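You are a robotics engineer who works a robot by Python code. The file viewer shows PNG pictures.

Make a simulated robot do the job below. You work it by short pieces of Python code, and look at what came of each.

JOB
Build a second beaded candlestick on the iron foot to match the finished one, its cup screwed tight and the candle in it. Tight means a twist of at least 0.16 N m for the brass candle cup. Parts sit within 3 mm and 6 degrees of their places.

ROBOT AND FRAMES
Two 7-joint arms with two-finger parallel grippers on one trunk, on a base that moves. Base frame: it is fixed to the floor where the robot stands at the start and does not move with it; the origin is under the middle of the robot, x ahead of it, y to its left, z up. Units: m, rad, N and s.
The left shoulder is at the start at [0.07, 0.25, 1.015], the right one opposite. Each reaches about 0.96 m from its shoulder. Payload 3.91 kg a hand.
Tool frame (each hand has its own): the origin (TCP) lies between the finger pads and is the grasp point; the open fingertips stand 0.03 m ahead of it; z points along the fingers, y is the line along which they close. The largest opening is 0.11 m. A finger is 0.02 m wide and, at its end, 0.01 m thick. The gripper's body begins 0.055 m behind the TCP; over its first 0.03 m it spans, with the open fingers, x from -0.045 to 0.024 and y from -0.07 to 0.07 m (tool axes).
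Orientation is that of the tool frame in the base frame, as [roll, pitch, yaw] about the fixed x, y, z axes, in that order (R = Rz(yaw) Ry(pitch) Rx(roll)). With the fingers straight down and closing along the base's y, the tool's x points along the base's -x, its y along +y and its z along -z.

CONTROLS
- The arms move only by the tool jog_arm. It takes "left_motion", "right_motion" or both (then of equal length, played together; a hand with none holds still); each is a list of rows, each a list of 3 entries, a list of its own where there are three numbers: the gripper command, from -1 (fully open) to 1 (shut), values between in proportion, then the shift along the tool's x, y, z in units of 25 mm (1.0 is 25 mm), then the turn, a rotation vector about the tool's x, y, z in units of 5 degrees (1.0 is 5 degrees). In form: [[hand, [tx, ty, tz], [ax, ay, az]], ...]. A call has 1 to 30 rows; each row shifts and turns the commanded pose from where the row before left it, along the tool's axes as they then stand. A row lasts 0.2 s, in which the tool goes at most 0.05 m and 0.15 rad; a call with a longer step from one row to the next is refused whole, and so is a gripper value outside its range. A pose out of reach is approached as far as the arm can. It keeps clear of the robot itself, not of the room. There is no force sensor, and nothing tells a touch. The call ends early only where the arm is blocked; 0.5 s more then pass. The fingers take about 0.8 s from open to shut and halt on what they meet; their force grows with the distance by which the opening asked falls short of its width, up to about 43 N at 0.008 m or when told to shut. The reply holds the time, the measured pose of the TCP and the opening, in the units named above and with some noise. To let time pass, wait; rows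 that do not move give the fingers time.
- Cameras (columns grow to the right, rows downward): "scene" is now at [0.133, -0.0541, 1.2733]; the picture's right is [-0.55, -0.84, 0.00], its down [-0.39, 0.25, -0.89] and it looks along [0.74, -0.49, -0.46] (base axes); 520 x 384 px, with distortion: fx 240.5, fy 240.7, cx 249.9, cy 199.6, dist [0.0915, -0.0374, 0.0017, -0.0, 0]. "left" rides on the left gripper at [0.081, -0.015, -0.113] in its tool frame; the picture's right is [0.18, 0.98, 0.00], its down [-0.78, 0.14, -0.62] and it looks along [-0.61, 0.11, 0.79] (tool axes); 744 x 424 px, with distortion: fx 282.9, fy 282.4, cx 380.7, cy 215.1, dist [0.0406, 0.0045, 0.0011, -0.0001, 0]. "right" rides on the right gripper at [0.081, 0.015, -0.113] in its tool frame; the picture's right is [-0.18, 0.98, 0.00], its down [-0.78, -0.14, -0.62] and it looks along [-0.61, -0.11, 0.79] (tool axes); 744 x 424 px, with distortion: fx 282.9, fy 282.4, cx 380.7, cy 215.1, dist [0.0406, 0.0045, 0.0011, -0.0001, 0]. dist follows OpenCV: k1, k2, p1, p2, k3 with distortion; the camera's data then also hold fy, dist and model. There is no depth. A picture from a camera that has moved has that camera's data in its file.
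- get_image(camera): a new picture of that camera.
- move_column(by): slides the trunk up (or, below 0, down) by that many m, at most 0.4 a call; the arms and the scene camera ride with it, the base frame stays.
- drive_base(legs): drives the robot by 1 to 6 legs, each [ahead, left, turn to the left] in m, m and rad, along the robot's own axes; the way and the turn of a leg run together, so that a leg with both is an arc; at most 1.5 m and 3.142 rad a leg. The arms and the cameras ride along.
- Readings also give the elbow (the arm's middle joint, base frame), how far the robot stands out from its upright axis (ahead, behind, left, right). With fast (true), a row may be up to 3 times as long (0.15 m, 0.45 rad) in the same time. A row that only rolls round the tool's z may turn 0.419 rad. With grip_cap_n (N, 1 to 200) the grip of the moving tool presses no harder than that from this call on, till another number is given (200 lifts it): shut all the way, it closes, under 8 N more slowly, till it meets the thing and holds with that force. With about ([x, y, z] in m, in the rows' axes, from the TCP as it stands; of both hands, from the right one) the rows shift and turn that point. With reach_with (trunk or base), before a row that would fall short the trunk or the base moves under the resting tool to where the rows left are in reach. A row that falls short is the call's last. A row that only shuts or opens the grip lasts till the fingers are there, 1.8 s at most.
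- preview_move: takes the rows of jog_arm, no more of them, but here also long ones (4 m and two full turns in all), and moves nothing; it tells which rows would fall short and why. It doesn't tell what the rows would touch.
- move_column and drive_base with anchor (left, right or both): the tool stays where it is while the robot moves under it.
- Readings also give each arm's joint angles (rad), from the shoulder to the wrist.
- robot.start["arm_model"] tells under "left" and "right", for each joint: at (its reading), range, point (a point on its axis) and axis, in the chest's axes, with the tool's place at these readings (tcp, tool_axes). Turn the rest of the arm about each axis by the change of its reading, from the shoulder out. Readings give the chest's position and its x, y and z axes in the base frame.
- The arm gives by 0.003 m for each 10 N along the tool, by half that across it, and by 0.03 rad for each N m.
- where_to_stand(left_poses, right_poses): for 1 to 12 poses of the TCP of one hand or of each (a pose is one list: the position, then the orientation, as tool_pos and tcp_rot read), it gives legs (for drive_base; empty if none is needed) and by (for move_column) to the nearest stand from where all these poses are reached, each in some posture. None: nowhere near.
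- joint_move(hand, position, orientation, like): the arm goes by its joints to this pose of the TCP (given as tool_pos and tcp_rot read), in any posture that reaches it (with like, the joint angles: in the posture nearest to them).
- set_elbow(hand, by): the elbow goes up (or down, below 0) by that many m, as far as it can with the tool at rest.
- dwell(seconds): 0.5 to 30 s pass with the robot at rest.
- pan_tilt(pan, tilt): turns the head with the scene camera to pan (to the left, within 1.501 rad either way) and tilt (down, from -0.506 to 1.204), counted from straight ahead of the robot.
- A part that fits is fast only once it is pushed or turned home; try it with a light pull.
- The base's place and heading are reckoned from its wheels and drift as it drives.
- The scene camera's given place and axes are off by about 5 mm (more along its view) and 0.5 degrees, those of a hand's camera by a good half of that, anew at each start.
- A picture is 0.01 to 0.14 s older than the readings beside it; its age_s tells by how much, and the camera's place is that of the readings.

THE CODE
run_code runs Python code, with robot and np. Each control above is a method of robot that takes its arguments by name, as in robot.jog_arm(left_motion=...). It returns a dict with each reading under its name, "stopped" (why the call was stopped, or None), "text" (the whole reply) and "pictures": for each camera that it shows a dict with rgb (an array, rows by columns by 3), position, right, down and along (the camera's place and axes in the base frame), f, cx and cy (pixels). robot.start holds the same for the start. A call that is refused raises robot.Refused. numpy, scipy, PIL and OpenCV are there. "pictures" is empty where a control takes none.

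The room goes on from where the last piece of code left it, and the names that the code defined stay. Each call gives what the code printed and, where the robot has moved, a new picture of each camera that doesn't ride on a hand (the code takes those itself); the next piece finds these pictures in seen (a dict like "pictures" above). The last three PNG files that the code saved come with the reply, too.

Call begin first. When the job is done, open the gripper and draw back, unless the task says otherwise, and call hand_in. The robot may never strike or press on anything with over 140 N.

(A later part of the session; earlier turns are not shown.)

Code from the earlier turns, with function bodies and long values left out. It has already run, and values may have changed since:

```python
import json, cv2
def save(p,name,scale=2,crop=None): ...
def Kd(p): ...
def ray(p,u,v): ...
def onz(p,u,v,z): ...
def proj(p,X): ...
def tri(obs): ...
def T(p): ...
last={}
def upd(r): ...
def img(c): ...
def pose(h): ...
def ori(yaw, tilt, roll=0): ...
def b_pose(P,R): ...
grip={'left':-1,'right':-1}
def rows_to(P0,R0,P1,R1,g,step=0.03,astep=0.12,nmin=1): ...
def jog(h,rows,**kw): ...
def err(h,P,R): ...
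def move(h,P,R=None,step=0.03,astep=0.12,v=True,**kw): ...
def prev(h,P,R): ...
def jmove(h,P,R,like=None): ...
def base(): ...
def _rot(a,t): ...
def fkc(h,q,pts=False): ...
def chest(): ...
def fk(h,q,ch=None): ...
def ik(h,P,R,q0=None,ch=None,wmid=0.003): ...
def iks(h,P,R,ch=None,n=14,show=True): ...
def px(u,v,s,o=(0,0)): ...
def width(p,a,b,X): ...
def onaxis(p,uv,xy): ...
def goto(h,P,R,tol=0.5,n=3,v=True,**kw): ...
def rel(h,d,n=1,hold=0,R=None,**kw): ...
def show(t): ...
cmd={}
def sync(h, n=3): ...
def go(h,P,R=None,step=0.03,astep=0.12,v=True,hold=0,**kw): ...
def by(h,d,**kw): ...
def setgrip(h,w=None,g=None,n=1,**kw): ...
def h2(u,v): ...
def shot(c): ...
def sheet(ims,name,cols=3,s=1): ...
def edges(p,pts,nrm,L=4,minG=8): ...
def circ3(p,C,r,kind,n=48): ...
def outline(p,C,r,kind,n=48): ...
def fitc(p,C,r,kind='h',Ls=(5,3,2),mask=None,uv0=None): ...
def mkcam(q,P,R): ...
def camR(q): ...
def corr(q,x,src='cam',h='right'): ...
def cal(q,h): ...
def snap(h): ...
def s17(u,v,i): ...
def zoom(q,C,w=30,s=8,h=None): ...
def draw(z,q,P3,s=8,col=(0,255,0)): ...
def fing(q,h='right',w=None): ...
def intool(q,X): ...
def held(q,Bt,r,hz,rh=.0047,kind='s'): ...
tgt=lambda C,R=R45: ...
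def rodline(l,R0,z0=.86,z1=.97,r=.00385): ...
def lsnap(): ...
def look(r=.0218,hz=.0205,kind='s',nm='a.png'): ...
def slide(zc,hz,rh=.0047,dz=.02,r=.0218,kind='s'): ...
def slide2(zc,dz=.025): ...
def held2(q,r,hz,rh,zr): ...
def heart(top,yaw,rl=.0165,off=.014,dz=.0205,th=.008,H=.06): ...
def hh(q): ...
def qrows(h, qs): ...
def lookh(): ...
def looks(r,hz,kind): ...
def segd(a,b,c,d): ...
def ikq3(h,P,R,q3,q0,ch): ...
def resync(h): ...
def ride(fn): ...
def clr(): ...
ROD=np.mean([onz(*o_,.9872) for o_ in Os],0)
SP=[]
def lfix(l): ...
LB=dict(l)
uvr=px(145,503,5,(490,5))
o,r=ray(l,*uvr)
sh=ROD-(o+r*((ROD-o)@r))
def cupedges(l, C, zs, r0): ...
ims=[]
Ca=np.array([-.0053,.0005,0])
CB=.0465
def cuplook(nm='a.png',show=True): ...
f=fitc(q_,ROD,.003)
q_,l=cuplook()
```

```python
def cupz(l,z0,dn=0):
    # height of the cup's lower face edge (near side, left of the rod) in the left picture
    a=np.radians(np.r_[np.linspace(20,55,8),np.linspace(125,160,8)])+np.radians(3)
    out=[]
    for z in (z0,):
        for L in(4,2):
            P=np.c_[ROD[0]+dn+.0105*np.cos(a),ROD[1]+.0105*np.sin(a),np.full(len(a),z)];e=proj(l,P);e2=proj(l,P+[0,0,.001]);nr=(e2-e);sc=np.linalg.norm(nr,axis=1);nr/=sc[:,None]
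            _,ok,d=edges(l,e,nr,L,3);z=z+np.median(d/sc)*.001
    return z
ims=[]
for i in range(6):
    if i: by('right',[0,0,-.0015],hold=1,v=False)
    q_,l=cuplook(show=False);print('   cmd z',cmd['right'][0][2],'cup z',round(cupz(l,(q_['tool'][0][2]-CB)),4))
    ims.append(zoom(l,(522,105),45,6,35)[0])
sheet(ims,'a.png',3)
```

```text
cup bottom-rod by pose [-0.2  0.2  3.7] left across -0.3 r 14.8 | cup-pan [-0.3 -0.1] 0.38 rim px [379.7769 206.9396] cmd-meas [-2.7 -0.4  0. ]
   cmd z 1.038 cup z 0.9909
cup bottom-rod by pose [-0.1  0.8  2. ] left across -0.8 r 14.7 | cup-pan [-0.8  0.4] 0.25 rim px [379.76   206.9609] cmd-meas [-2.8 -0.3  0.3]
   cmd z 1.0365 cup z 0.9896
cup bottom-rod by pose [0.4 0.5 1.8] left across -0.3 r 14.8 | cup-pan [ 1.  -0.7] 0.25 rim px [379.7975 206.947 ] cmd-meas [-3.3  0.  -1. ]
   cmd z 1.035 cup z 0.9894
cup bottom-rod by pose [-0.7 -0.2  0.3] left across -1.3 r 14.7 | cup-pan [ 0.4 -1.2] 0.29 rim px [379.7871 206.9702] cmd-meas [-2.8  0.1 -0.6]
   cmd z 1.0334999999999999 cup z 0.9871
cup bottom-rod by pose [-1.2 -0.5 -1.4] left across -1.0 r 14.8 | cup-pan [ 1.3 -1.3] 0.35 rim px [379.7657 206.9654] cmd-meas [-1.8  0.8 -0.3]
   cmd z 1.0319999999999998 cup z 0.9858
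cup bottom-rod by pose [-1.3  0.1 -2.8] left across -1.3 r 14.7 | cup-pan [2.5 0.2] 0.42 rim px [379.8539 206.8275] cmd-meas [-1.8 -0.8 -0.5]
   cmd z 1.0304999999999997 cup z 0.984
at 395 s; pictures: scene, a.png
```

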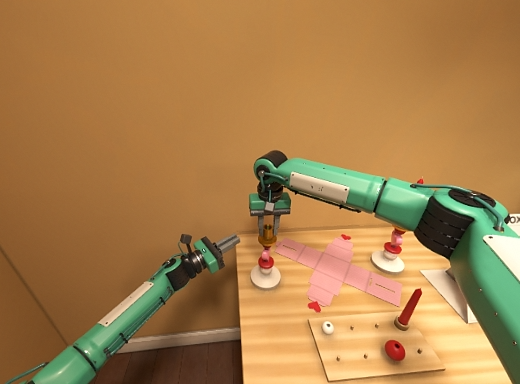

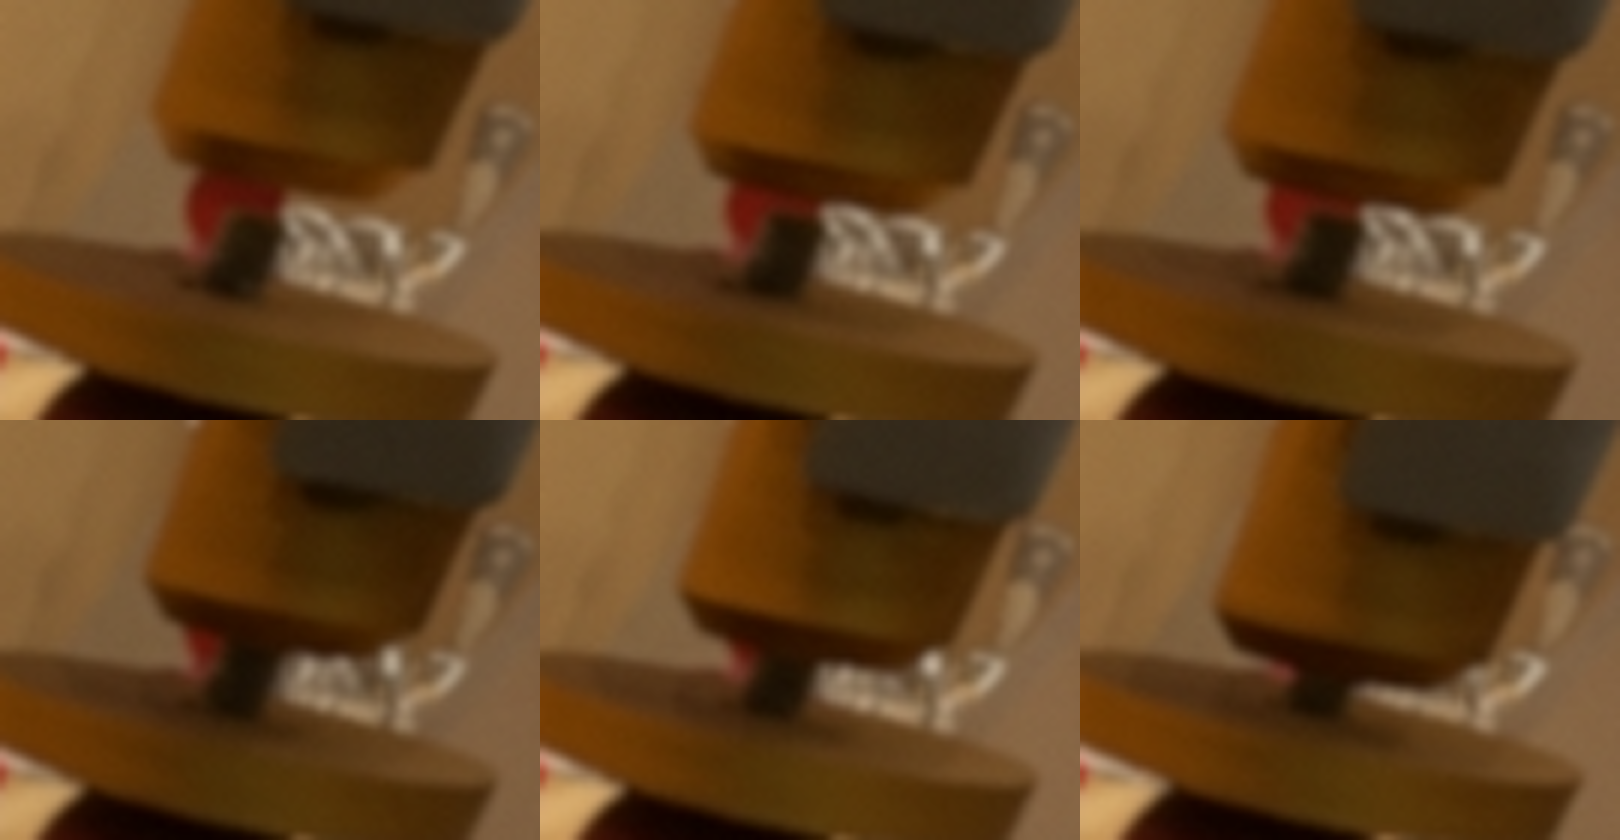

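```python
ims=[]
for i in range(3):
    by('right',[.0002,0,-.001],hold=2,v=False)
    q_,l=cuplook(show=False);print('   cmd z',round(cmd['right'][0][2],4),'cup z',round(cupz(l,(q_['tool'][0][2]-CB)),4))
    ims.append(zoom(l,(522,105),45,6,35)[0])
sheet(ims,'a.png',3)
```

```text
cup bottom-rod by pose [-0.9 -0.4 -3. ] left across -1.1 r 14.7 | cup-pan [2.7 0.2] 0.48 rim px [379.8773 206.83  ] cmd-meas [-1.4 -0.8 -1.5]
   cmd z 1.0295 cup z 0.9839
cup bottom-rod by pose [-0.7 -0.2 -3.1] left across -0.5 r 14.8 | cup-pan [ 2.1 -0.2] 0.33 rim px [379.808  206.8378] cmd-meas [-1.3 -0.9 -2.4]
   cmd z 1.0285 cup z 0.9836
cup bottom-rod by pose [-0.7 -0.2 -3.1] left across -0.7 r 14.7 | cup-pan [2.6 0.3] 0.4 rim px [379.8137 206.8576] cmd-meas [-1.  -0.9 -3.4]
   cmd z 1.0275 cup z 0.9835
at 397 s; pictures: scene, a.png
```

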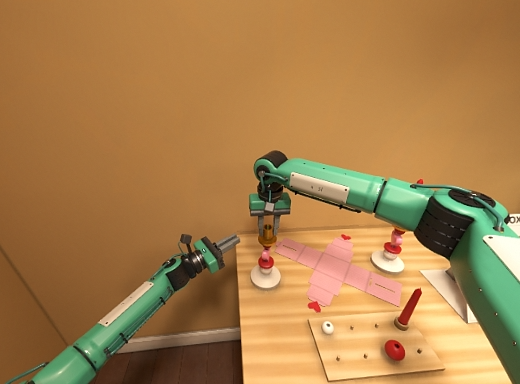

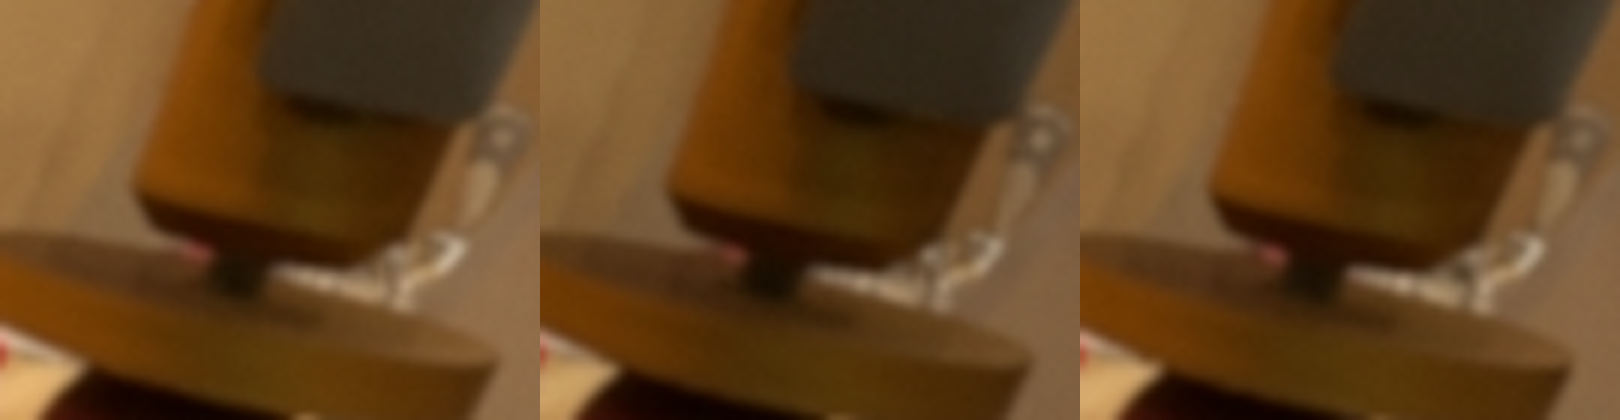

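```python
AX=np.array([1.4689,0.0753]);YAW=180.
def turn(to,z,dstep=7.5,hold=1,Ca_=None):
    global YAW
    Ca_=Ca if Ca_ is None else Ca_
    P0,R0=cmd['right'];n=int(np.ceil(abs(to-YAW)/dstep));rows=[];z0=P0[2]
    for i in range(1,n+1):
        R=ori(YAW+(to-YAW)*i/n,90);P=np.r_[AX,z0+(z-z0)*i/n]-R@Ca_
        rows+=rows_to(P0,R0,P,R,grip['right'],.04,.149);P0,R0=P,R
    r=jog('right',rows+[[grip['right'],[0,0,0],[0,0,0]]]*hold);cmd['right']=(P0,R0);YAW=to
    e,a=err('right',P0,R0);print('yaw',to,'cmd-meas',np.round(e,1),np.round(a,2),'q7',last['right_joint angles'][6],'open',last['right_opening'])
    if r['stopped'] or np.linalg.norm(e)>9 or np.linalg.norm(a)>4: raise RuntimeError('turn off')
ims=[]
for yw,z in((135,1.028),(90,1.028),(30,1.0278)):
    turn(yw,z);q_,l=cuplook(show=False);print('   cup z',round(cupz(l,(q_['tool'][0][2]-CB)),4))
    ims.append(zoom(l,(510,160),68,4,105)[0])
sheet(ims,'a.png',3)
```

```text
yaw 135 cmd-meas [-2.4 -0.6 -2.5] [ 0.15  0.18 -0.05] q7 -1.478 open 0.0318
cup bottom-rod by pose [ 0.   0.7 -3.2] left across -0.5 r 14.7 | cup-pan [ 2. -2.] 0.48 rim px [379.8331 207.0148] cmd-meas [-2.4 -0.6 -2.5]
   cup z 0.9832
yaw 90 cmd-meas [-2.2 -1.3 -2.7] [-0.17  0.32 -0.24] q7 -0.705 open 0.0314
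cup bottom-rod by pose [ 0.3  0.8 -3.6] left across -0.9 r 14.7 | cup-pan [0.7 2.6] 0.27 rim px [380.1049 207.9877] cmd-meas [-2.2 -1.3 -2.7]
   cup z 0.9834
yaw 30 cmd-meas [-2.   0.8 -1.7] [-0.2   0.28 -0.19] q7 0.328 open 0.0305
cup bottom-rod by pose [ 0.  -0.3 -4.5] left across -1.4 r 14.8 | cup-pan [1.2 0.6] 0.4 rim px [379.7662 208.2148] cmd-meas [-2.   0.8 -1.7]
   cup z 0.9835
at 402 s; pictures: scene, a.png
```

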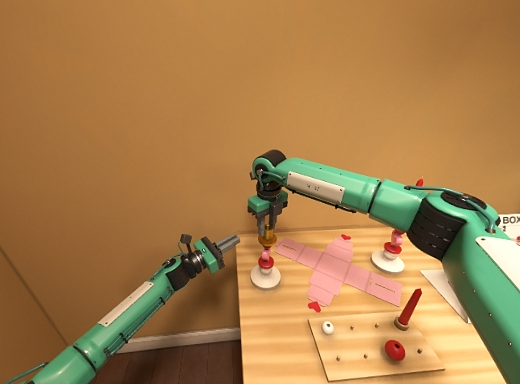

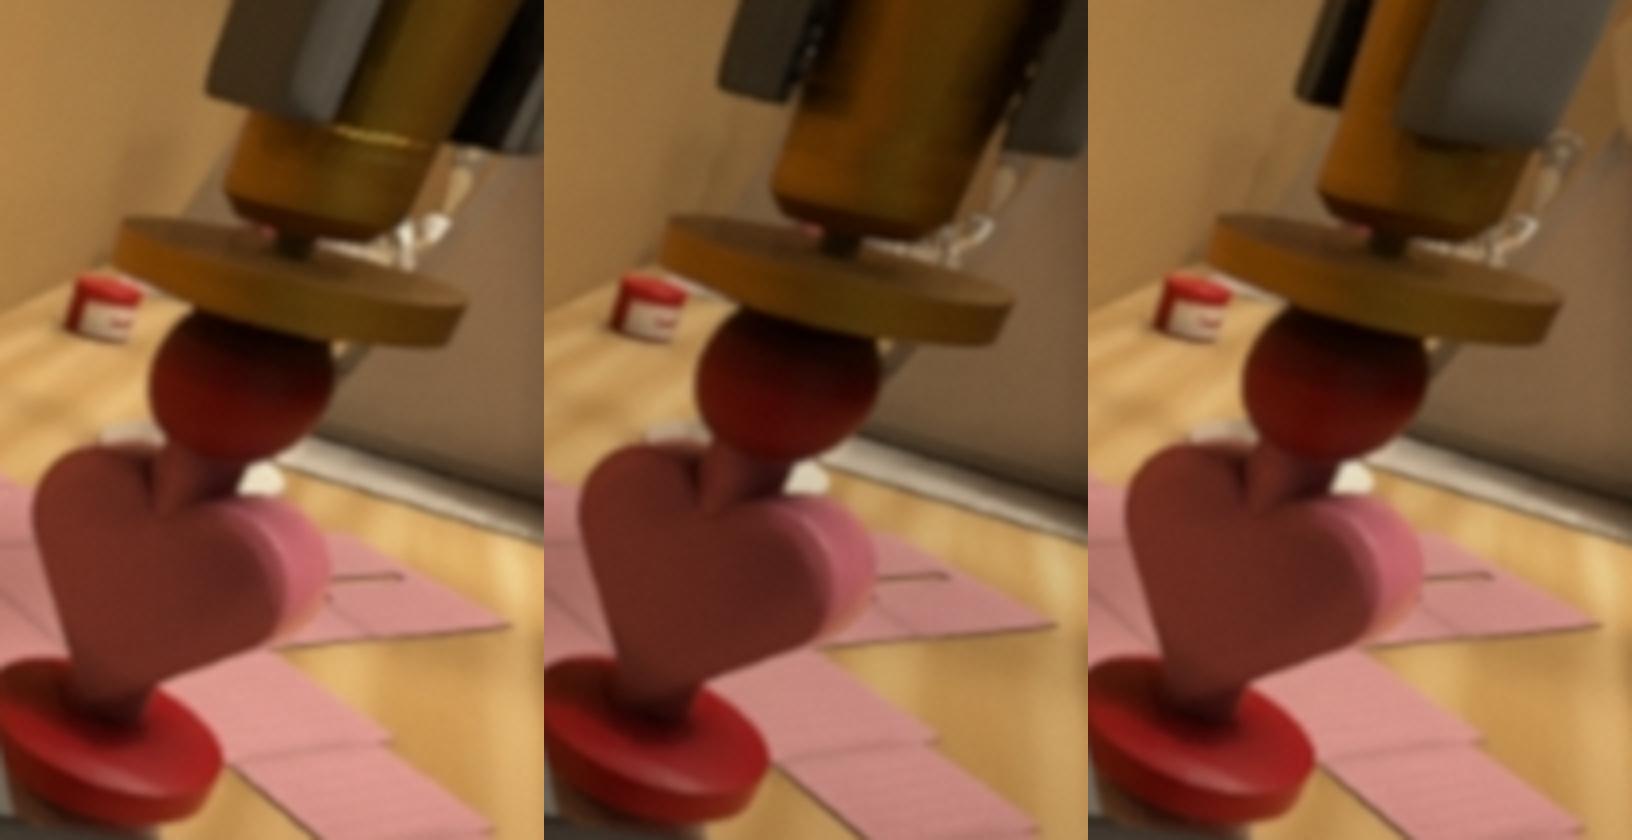

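```python
ims=[]
for yw,z in((-20,1.0277),(-70,1.0275),(-118,1.0273)):
    turn(yw,z);q_,l=cuplook(show=False);print('   cup z',round(cupz(l,.983),4))
    ims.append(zoom(l,(510,160),68,4,105)[0])
sheet(ims,'a.png',3);save(zoom(q_,(378,180),80,5,70)[0],'b.png',1)
```

```text
yaw -20 cmd-meas [-2.   0.8  0.2] [0.05 0.04 0.17] q7 1.199 open 0.0305
cup bottom-rod by pose [-0.4 -0.5 -5.8] left across -1.0 r 14.8 | cup-pan [-0.4  0.1] 0.44 rim px [379.8461 208.2941] cmd-meas [-2.   0.8  0.2]
   cup z 0.9831
yaw -70 cmd-meas [-1.7  0.2 -0.2] [ 0.08  0.12 -0.04] q7 2.075 open 0.0305
cup bottom-rod by pose [-0.3 -1.4 -6.2] left across -1.1 r 14.9 | cup-pan [-0.7  0.6] 0.46 rim px [379.8536 208.3948] cmd-meas [-1.7  0.2 -0.2]
   cup z 0.9829
yaw -118 cmd-meas [-1.9  0.7 -0.7] [ 0.09 -0.08  0.14] q7 2.925 open 0.0305
cup bottom-rod by pose [-0.5 -0.5 -6. ] left across -0.5 r 14.7 | cup-pan [-0.8  0.1] 0.38 rim px [379.792  208.3101] cmd-meas [-1.9  0.7 -0.7]
   cup z 0.9826
at 407 s; pictures: scene, a.png, b.png
```

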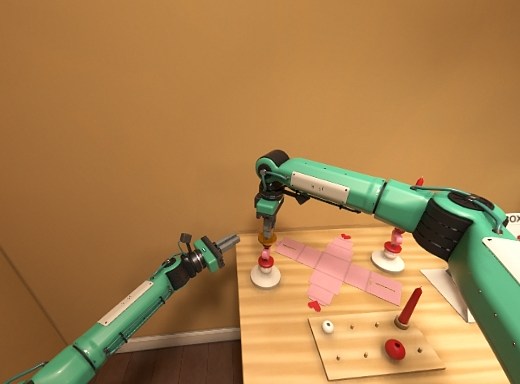

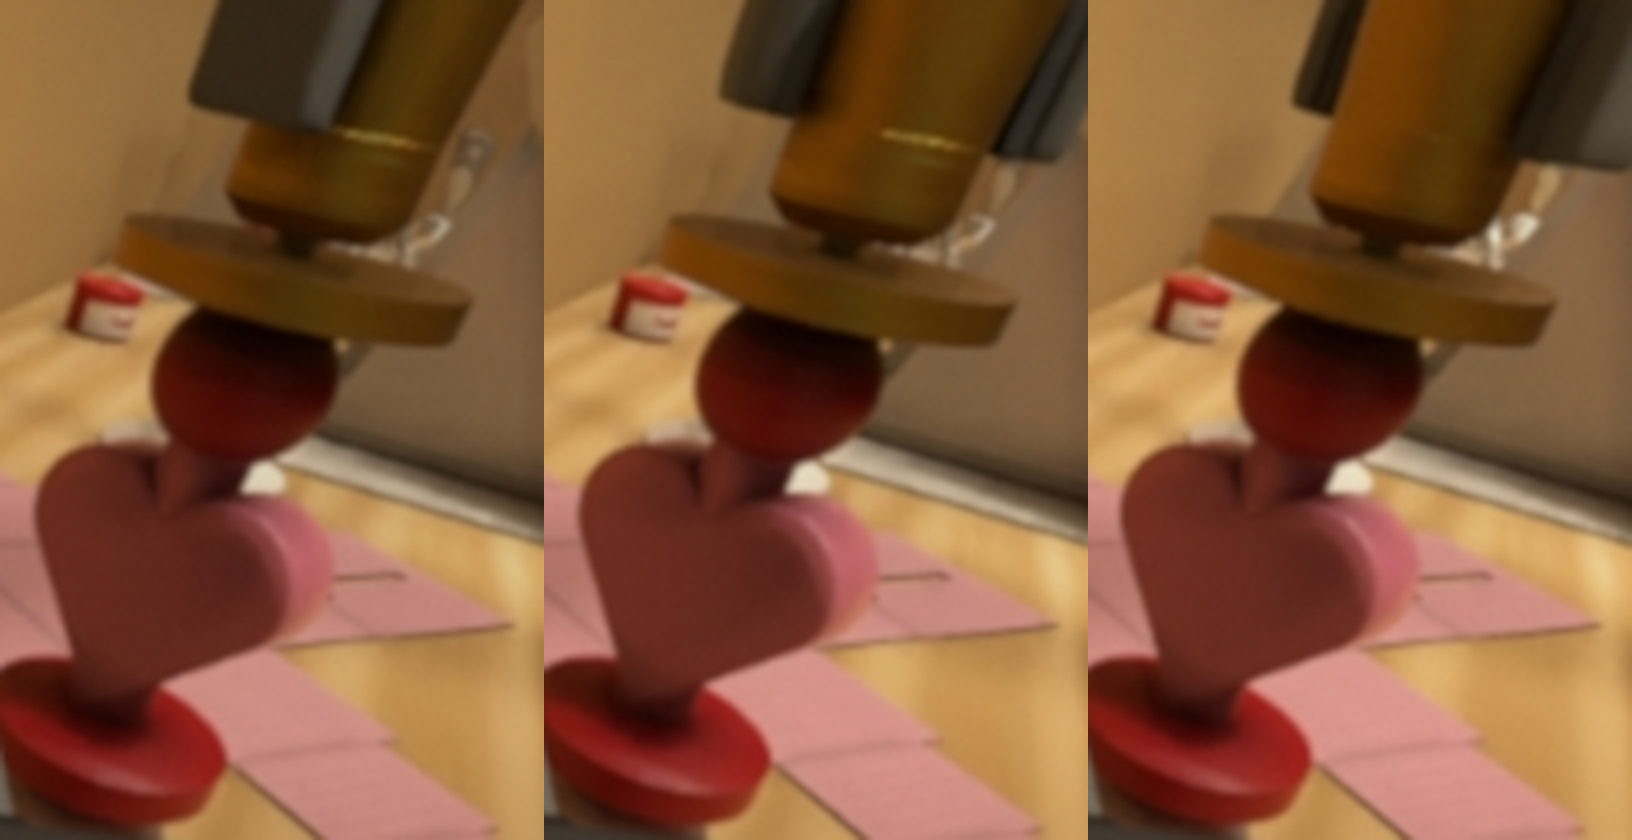

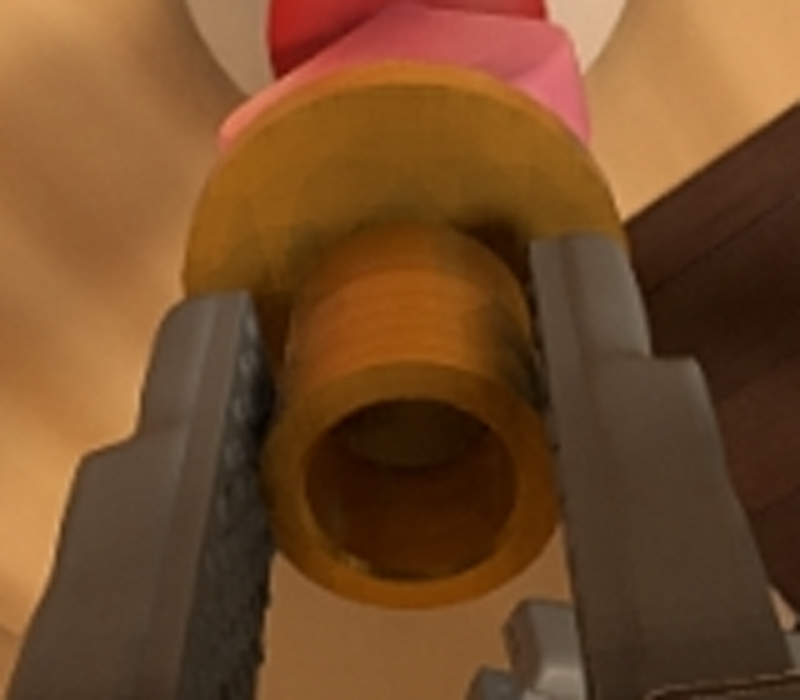

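```python
def regrip(to=205,z=None,cap=20,n=2):
    global Ca
    setgrip('right',w=.046,n=2)
    z=cmd['right'][0][2] if z is None else z
    Ca=np.array([0,.0003,0])
    go('right',np.r_[AX,z]-cmd['right'][1]@Ca,v=False)
    turn(to,z,dstep=8.4)
    q_,l=cuplook(show=False);print('   free cup z',round(cupz(l,.982),4))
    setgrip('right',g=1,n=n,grip_cap_n=cap)
    return q_,l
AX=np.array([1.4687,0.0757])
q_,l=regrip(205,1.027);ims=[zoom(l,(510,160),68,4,105)[0]];ims2=[zoom(q_,(378,180),68,4,60)[0]]
for yw,z in((45,1.0262),(-118,1.0256)):
    turn(yw,z);q_,l=cuplook(show=False);print('   cup z',round(cupz(l,.982),4))
    ims.append(zoom(l,(510,160),68,4,105)[0]);ims2.append(zoom(q_,(378,180),68,4,60)[0])
sheet(ims,'a.png',3);sheet(ims2,'b.png',3)
```

```text
right opening 0.0457
yaw 205 cmd-meas [-2.9 -0.9 -2. ] [ 0.11  0.24 -0.01] q7 -2.714 open 0.0457
cup bottom-rod by pose [ 0.4  1.1 -4.5] left across -0.9 r 14.7 | cup-pan [-0.4  1.3] 0.56 rim px [376.3275 198.7406] cmd-meas [-2.9 -0.9 -2. ]
   free cup z 0.9827
right opening 0.0309
yaw 45 cmd-meas [-2.3  1.3 -0.6] [0.15 0.06 0.19] q7 0.084 open 0.0309
cup bottom-rod by pose [ 0.2 -0.7 -6.6] left across -1.0 r 14.8 | cup-pan [-0.2 -0.1] 0.48 rim px [377.8993 199.2081] cmd-meas [-2.3  1.3 -0.6]
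   cup z 0.9819
yaw -118 cmd-meas [-1.6 -0.6 -1.2] [-0.08  0.21  0.32] q7 2.929 open 0.0309
cup bottom-rod by pose [-0.7  0.6 -6.9] left across -1.1 r 14.8 | cup-pan [-0.2  0.6] 0.5 rim px [377.6863 199.1266] cmd-meas [-1.6 -0.6 -1.2]
   cup z 0.9817
at 428 s; pictures: scene, a.png, b.png
```

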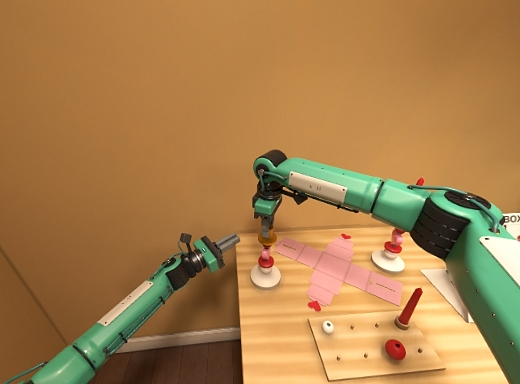

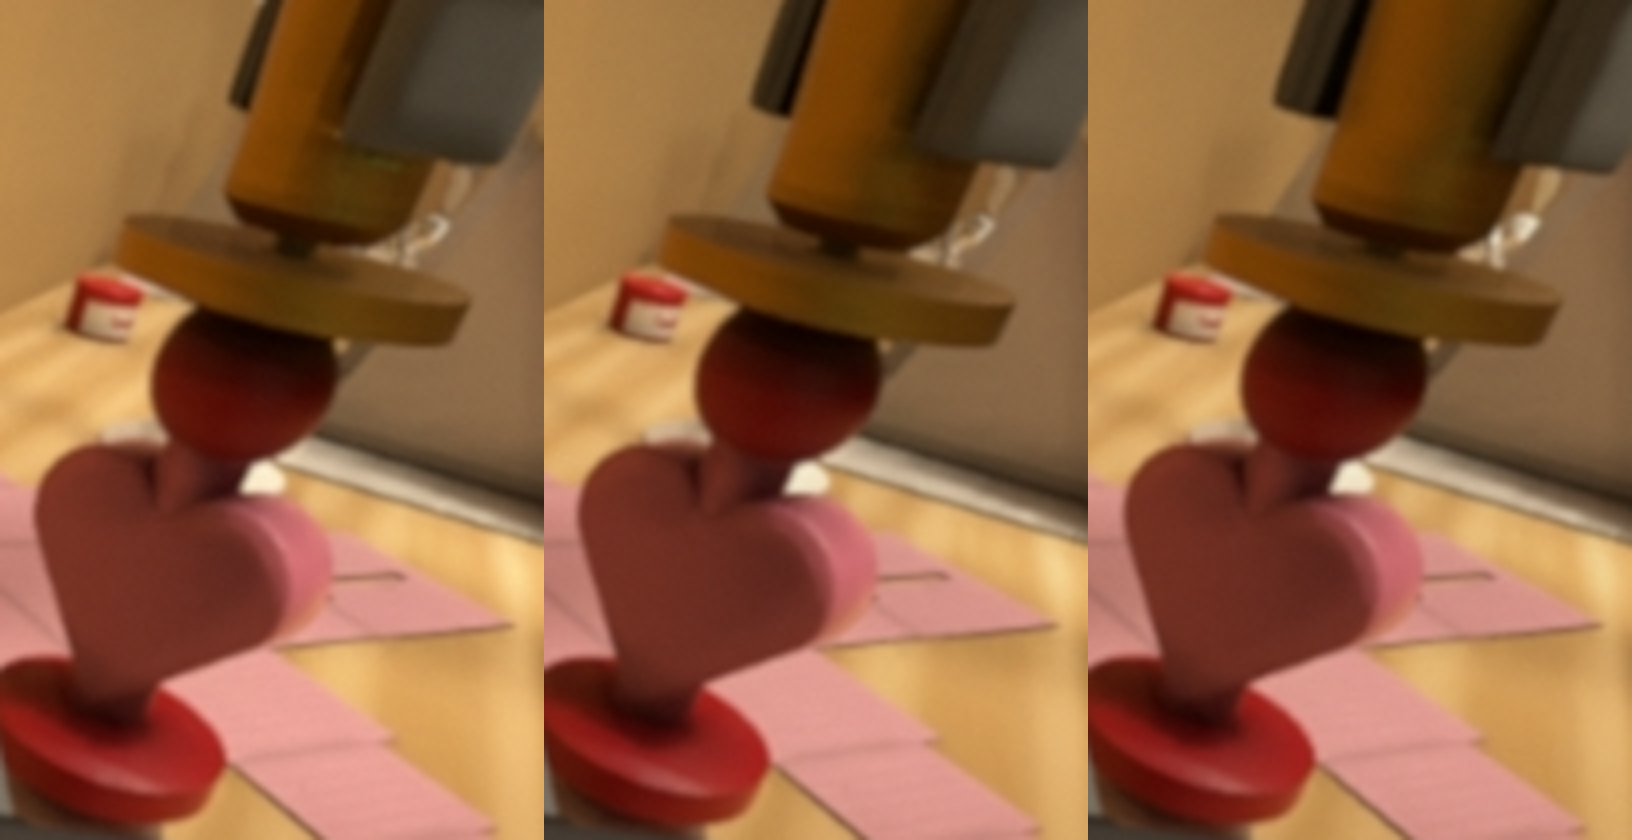

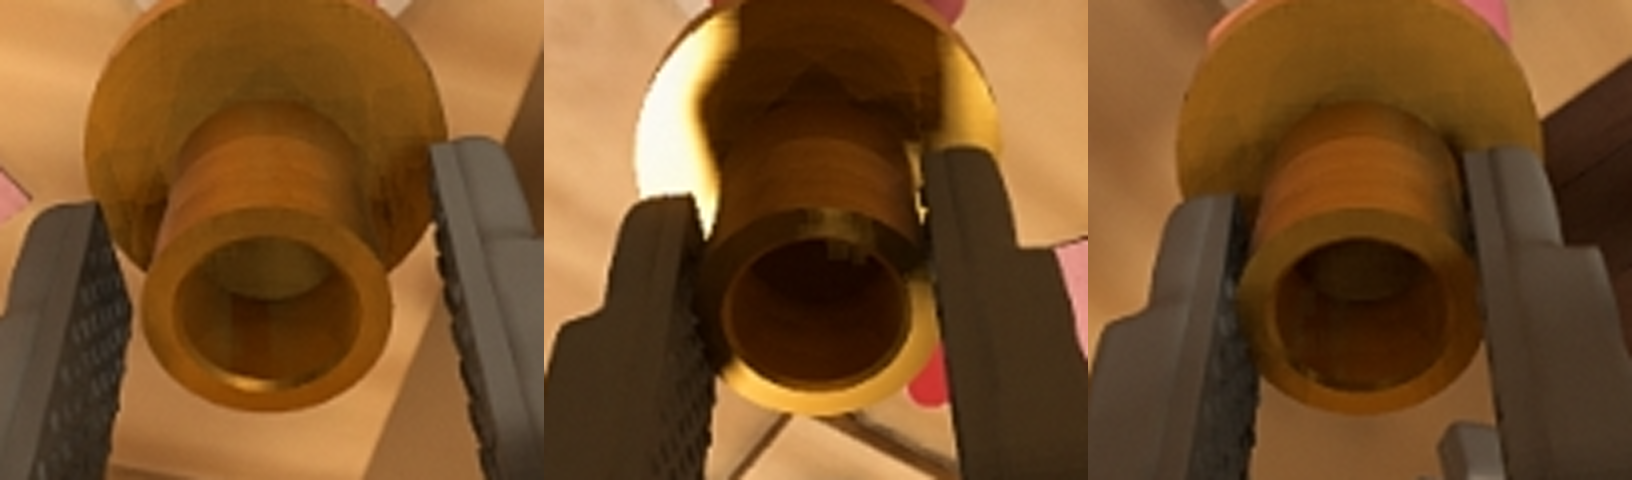

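```python
def heartw(l):
    # sideways extent of the heart's lobes in the left picture, and where its lit side band begins
    row=l['rgb'][193:198,440:535].astype(float).mean(0)
    red=(row[:,0]/(row[:,1]+5))>1.75;i=np.where(red)[0]
    return i.min(),i.max(),int(np.argmax(np.diff(cv2.blur(row[None,:,2],(3,1))[0])[40:i.max()-3])+40)
print(heartw(l));h0=heartw(l)
def cycle(z0,cap=20):
    q_,l=regrip(205,z0,cap);ims=[]
    for yw in(125,45,-35,-118):
        turn(yw,z0-.0003-.00125*(205-yw)/360);q_=snap('right');l=lfix(snap('left'));hw=heartw(l)
        print('   cup z',round(cupz(l,.981),4),'heart',hw)
        ims.append(zoom(l,(510,160),68,3,105)[0])
        if max(abs(np.array(hw)-h0))>3: print('STACK TURNS');return ims,True
    return ims,False
ims,done=cycle(1.026)
if not done:
    i2,done=cycle(1.025);ims+=i2
sheet(ims,'a.png',4)
```

```text
(np.int64(14), np.int64(83), 72)
right opening 0.0456
yaw 205 cmd-meas [-0.8 -1.3 -2.8] [-0.04  0.3   0.16] q7 -2.704 open 0.0456
cup bottom-rod by pose [-1.3  1.  -5. ] left across -0.8 r 14.7 | cup-pan [-1.5  1.1] 0.52 rim px [376.0236 199.6935] cmd-meas [-0.8 -1.3 -2.8]
   free cup z 0.9813
right opening 0.0307
yaw 125 cmd-meas [-2.1 -0.1 -3. ] [-0.32 -0.04 -0.02] q7 -1.318 open 0.0307
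   cup z 0.9809 heart (np.int64(13), np.int64(82), 71)
yaw 45 cmd-meas [-3.7 -0.5 -2.1] [-0.02  0.15  0.25] q7 0.082 open 0.0307
   cup z 0.981 heart (np.int64(14), np.int64(83), 72)
yaw -35 cmd-meas [-2.3  1.4 -3.1] [0.11 0.2  0.47] q7 1.48 open 0.0307
   cup z 0.9808 heart (np.int64(14), np.int64(83), 72)
yaw -118 cmd-meas [-0.5  0.8 -2.4] [ 0.03 -0.06  0.03] q7 2.923 open 0.0307
   cup z 0.981 heart (np.int64(13), np.int64(82), 71)
right opening 0.0459
yaw 205 cmd-meas [-0.9  0.  -2.2] [-0.06 -0.09  0.04] q7 -2.71 open 0.0459
cup bottom-rod by pose [-2.1  0.6 -6.2] left across -0.9 r 14.7 | cup-pan [-1.9  0.4] 0.46 rim px [377.0892 200.4915] cmd-meas [-0.9  0.  -2.2]
   free cup z 0.9834
right opening 0.0307
yaw 125 cmd-meas [-0.6 -0.9 -1.7] [-0.21 -0.1   0.04] q7 -1.319 open 0.0307
   cup z 0.9828 heart (np.int64(13), np.int64(82), 71)
yaw 45 cmd-meas [-2.4  0.1 -2. ] [-0.1   0.06  0.37] q7 0.08 open 0.0307
   cup z 0.983 heart (np.int64(14), np.int64(83), 72)
yaw -35 cmd-meas [-2.4  1.5 -2.8] [0.06 0.03 0.41] q7 1.48 open 0.0307
   cup z 0.9828 heart (np.int64(14), np.int64(83), 72)
yaw -118 cmd-meas [ 0.1  1.3 -2.8] [ 0.12 -0.02  0.26] q7 2.93 open 0.0307
   cup z 0.9826 heart (np.int64(14), np.int64(83), 72)
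at 471 s; pictures: scene, a.png
```

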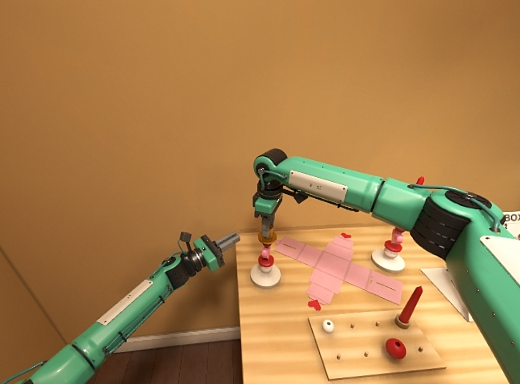

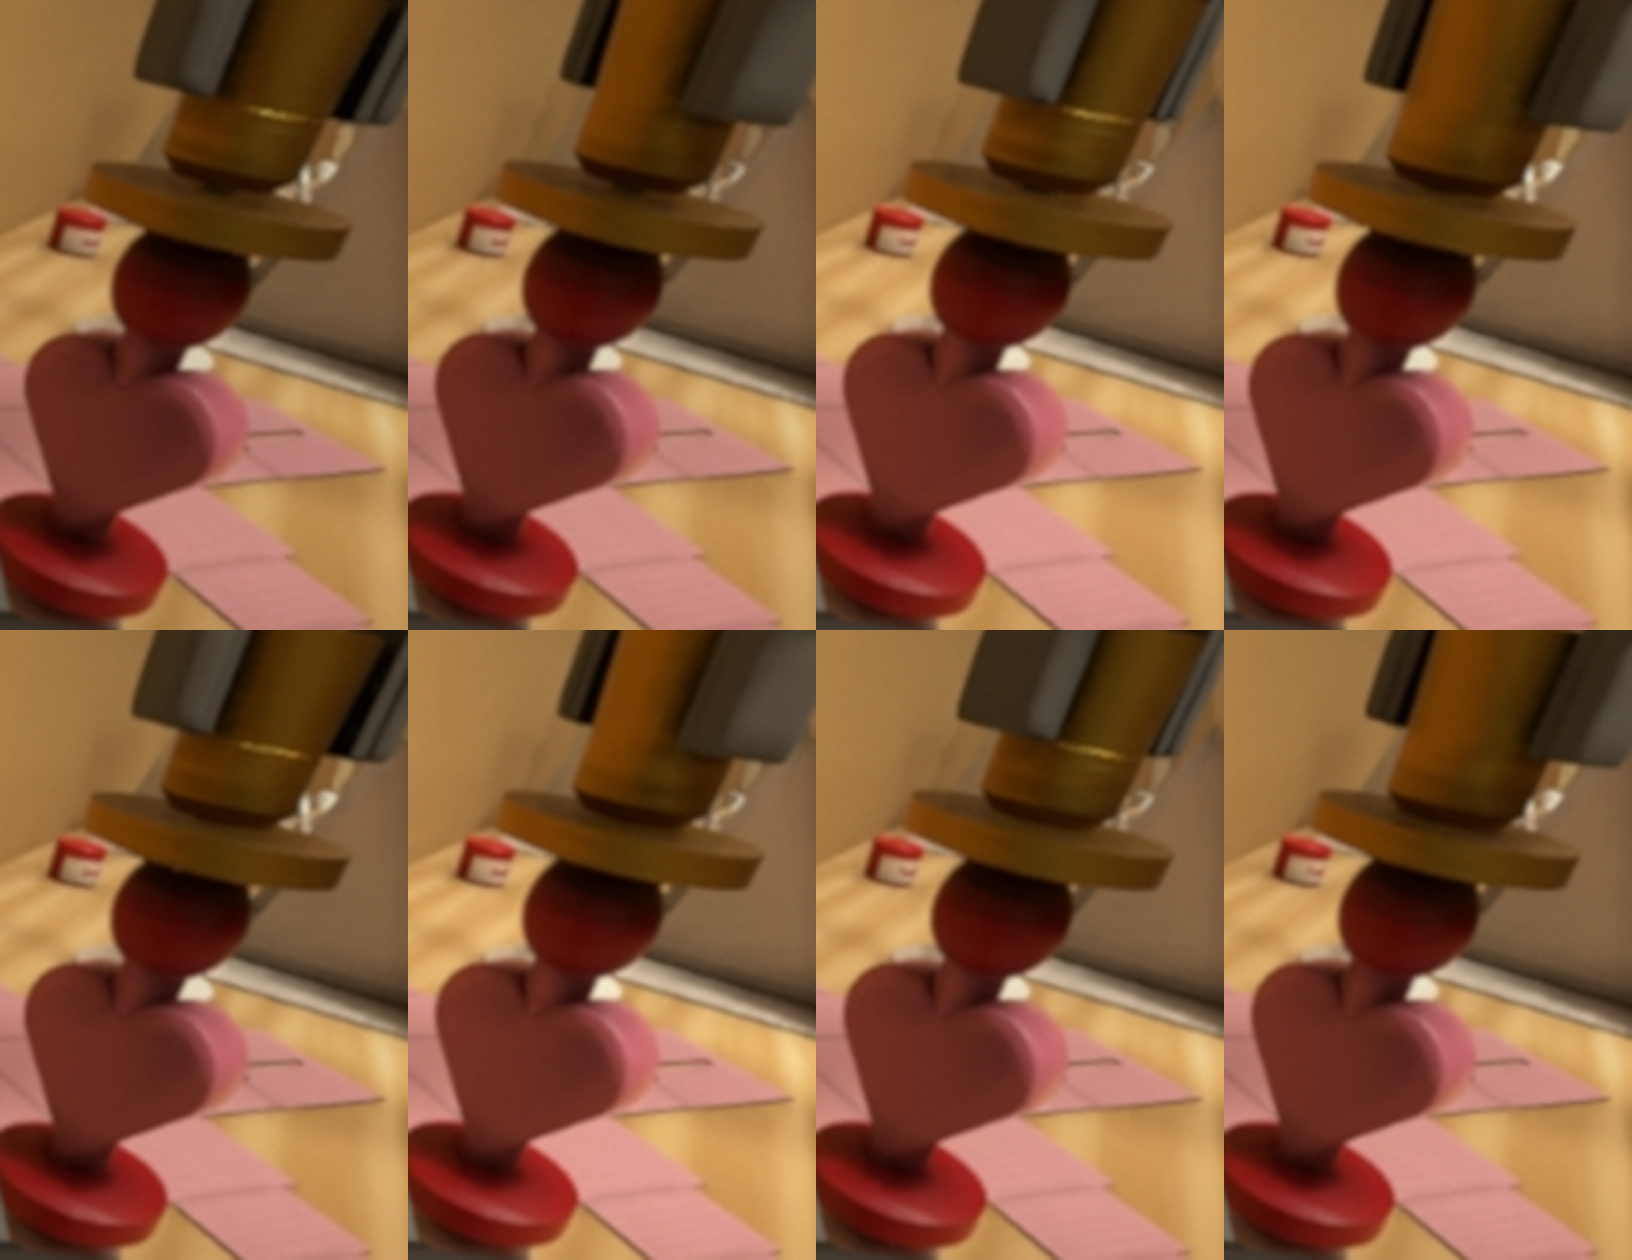

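```python
def cycle2(z0,cap=20,st=30):
    q_,l=regrip(205,z0,cap);ims=[]
    for yw in np.arange(205-st,-119,-st):
        turn(float(yw),z0-.0003-.00125*(205-yw)/360,hold=0);l=lfix(snap('left'));hw=heartw(l)
        ims.append(zoom(l,(510,160),68,3,105)[0])
        if max(abs(np.array(hw)-h0))>2: print('STACK TURNS',hw);return ims,True
    return ims,False
ims,done=cycle2(1.024)
sheet(ims[-8:],'a.png',4)
```

```text
right opening 0.0458
yaw 205 cmd-meas [-1.1 -0.3 -2.8] [ 0.02 -0.12  0.16] q7 -2.71 open 0.0458
cup bottom-rod by pose [-1.  -0.6 -7.4] left across -1.0 r 14.8 | cup-pan [-0.8  0.7] 0.52 rim px [377.246  198.7158] cmd-meas [-1.1 -0.3 -2.8]
   free cup z 0.9823
right opening 0.0308
yaw 175.0 cmd-meas [-1.3 -0.2 -2.9] [ 0.09 -0.01  0.25] q7 -2.185 open 0.0308
yaw 145.0 cmd-meas [-1.7 -0.5 -2.9] [-0.01 -0.07  0.21] q7 -1.665 open 0.0308
yaw 115.0 cmd-meas [-2.1 -0.1 -3. ] [-0.09 -0.08  0.18] q7 -1.141 open 0.0308
yaw 85.0 cmd-meas [-2.9  1.5 -2.9] [-0.17 -0.02  0.26] q7 -0.62 open 0.0308
yaw 55.0 cmd-meas [-1.4  0.9 -2.8] [-0.15 -0.01  0.28] q7 -0.089 open 0.0308
STACK TURNS (np.int64(18), np.int64(83), 69)
at 488 s; pictures: scene, a.png
```

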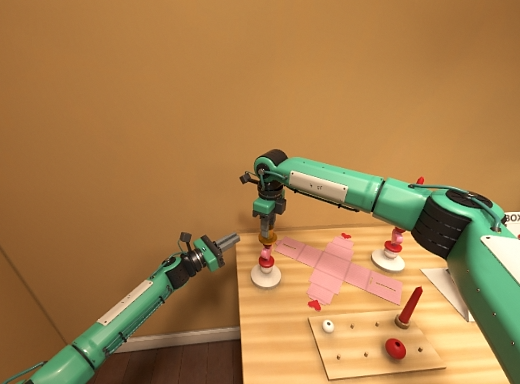

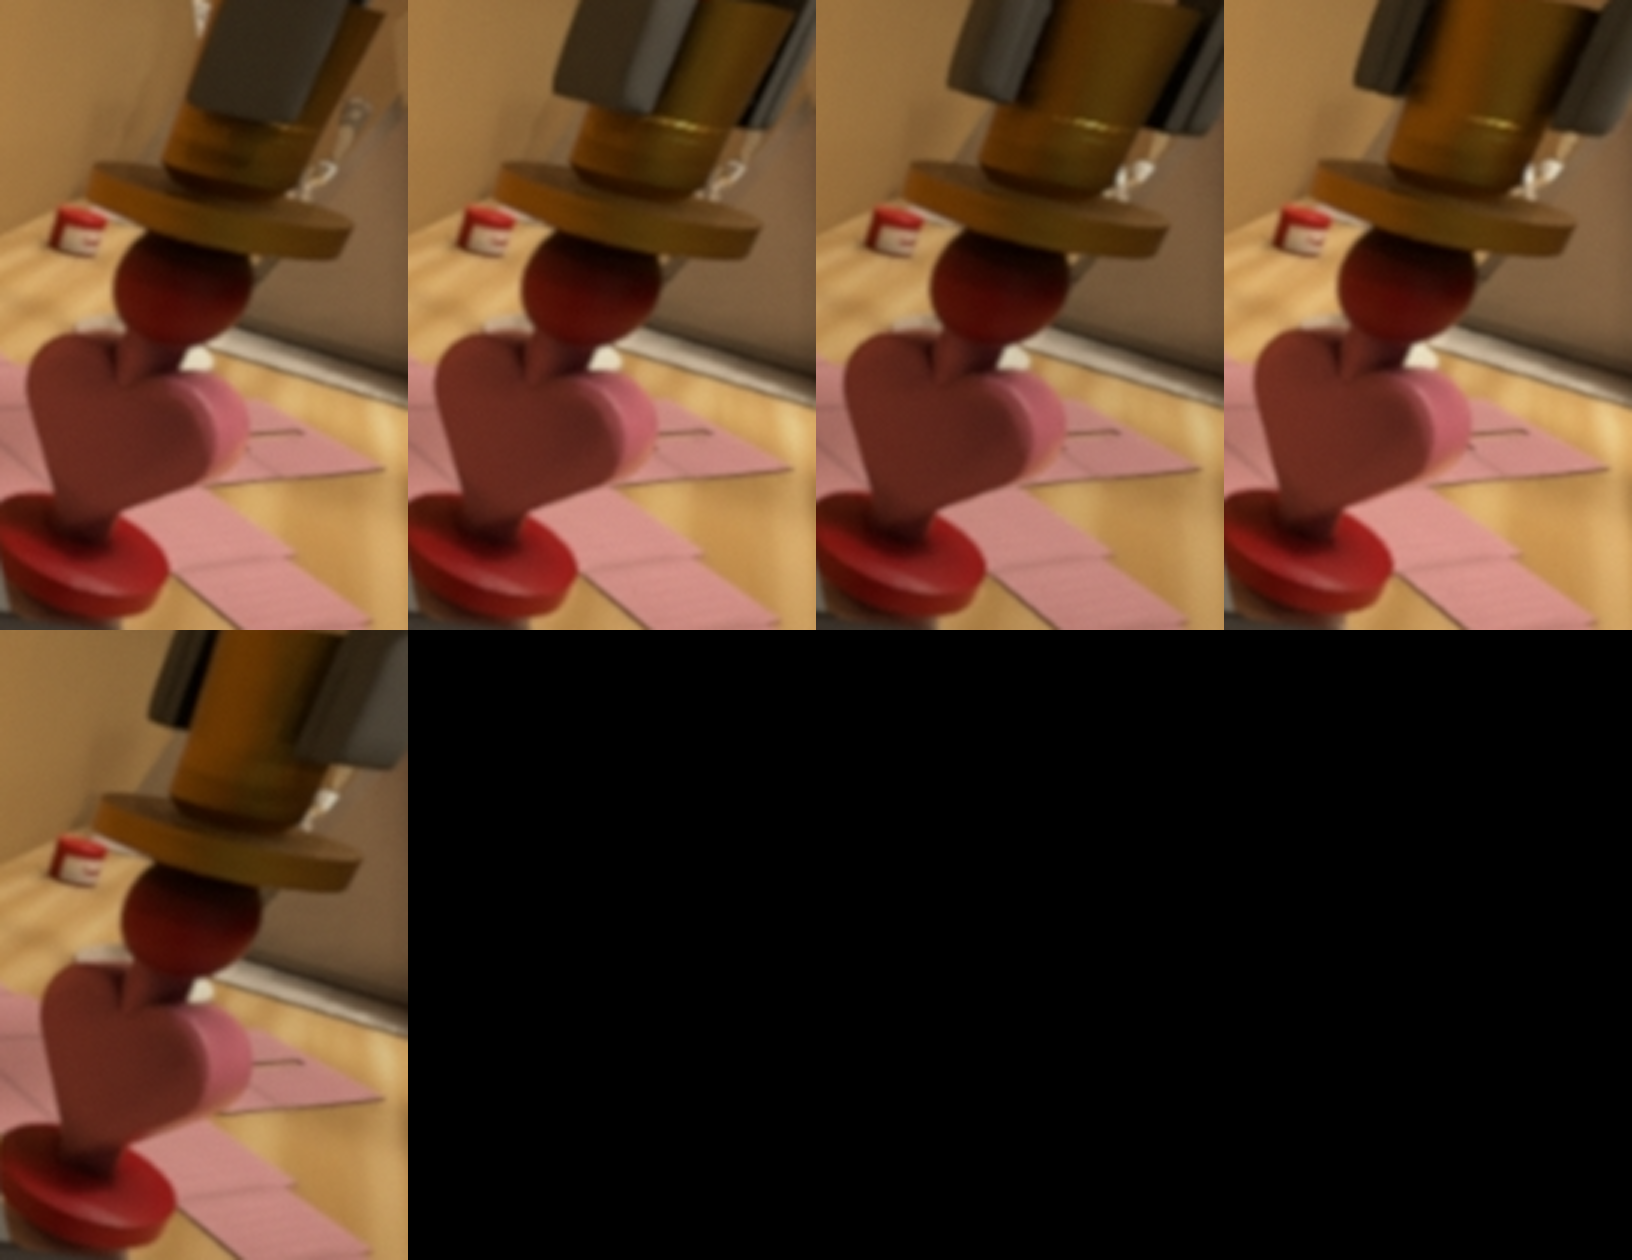

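```python
setgrip('right',w=.046,n=2)
turn(0.,1.024,dstep=8.4);q_=snap('right')
f=fitc(q_,[ROD[0],ROD[1],.816],.0508);FOOT=onz(q_,*f[0],.816);print(f,FOOT)
RL=ori(-70,32);Ft=np.array([-.0068,0,.0245]);hl=np.array([np.cos(np.radians(-70)),np.sin(np.radians(-70)),0])
FG=np.array([ROD[0],ROD[1],.809])
print(ik('left',FG-RL@Ft,RL,last['left_joint angles']))
go('left',[1.45,0.26,0.94],ori(-65,10))
setgrip('left',g=-1)
prev('left',FG-RL@Ft-hl*.07+[0,0,.03],RL)
go('left',FG-RL@Ft-hl*.07+[0,0,.03],RL,step=.02,hold=1);l=snap('left')
f=fitc(l,[ROD[0],ROD[1],.816],.0508,Ls=(8,5,3,2));print(f,onz(l,*f[0],.816))
z=zoom(l,(380,150),200,3,150);draw(z,l,circ3(l,[ROD[0],ROD[1],.816],.0508,'h'),3);draw(z,l,fing(l,'left'),3,(0,0,255));save(z[0],'a.png',1)
save(snap('right'),'b.png')
```

```text
right opening 0.0459
yaw 0.0 cmd-meas [-1.2  0.3 -4.6] [-0.26  0.    0.06] q7 0.866 open 0.0459
(array([380.2471,  92.5431]), np.float64(-0.16433984837835455), np.float64(0.6666666666666666)) [1.4687 0.0743 0.816 ]
(array([ 1.0083,  0.2174, -1.3649,  1.1107, -1.4525,  0.4963, -0.7733]), np.float64(1.2376362224846104e-05), np.float64(0.61882166262261))
left cmd [1.45 0.26 0.94] cmd-meas [-1.5  0.7 -2.1] [0.  0.1 0. ] q [ 0.97  0.67 -1.28  1.5  -0.6   0.35 -1.48] open 0.0093
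left opening 0.11
every row is in reach
left cmd [1.4413 0.1576 0.8577] cmd-meas [-2.2  1.9  0. ] [0.  0.2 0.3] q [ 1.35  0.4  -1.89  1.36 -0.75  0.22 -1.06] open 0.11
(array([390.1021, 119.2625]), np.float64(1.488359216280154), np.float64(0.6666666666666666)) [1.4682 0.0719 0.816 ]
at 496 s; pictures: scene, a.png, b.png
```

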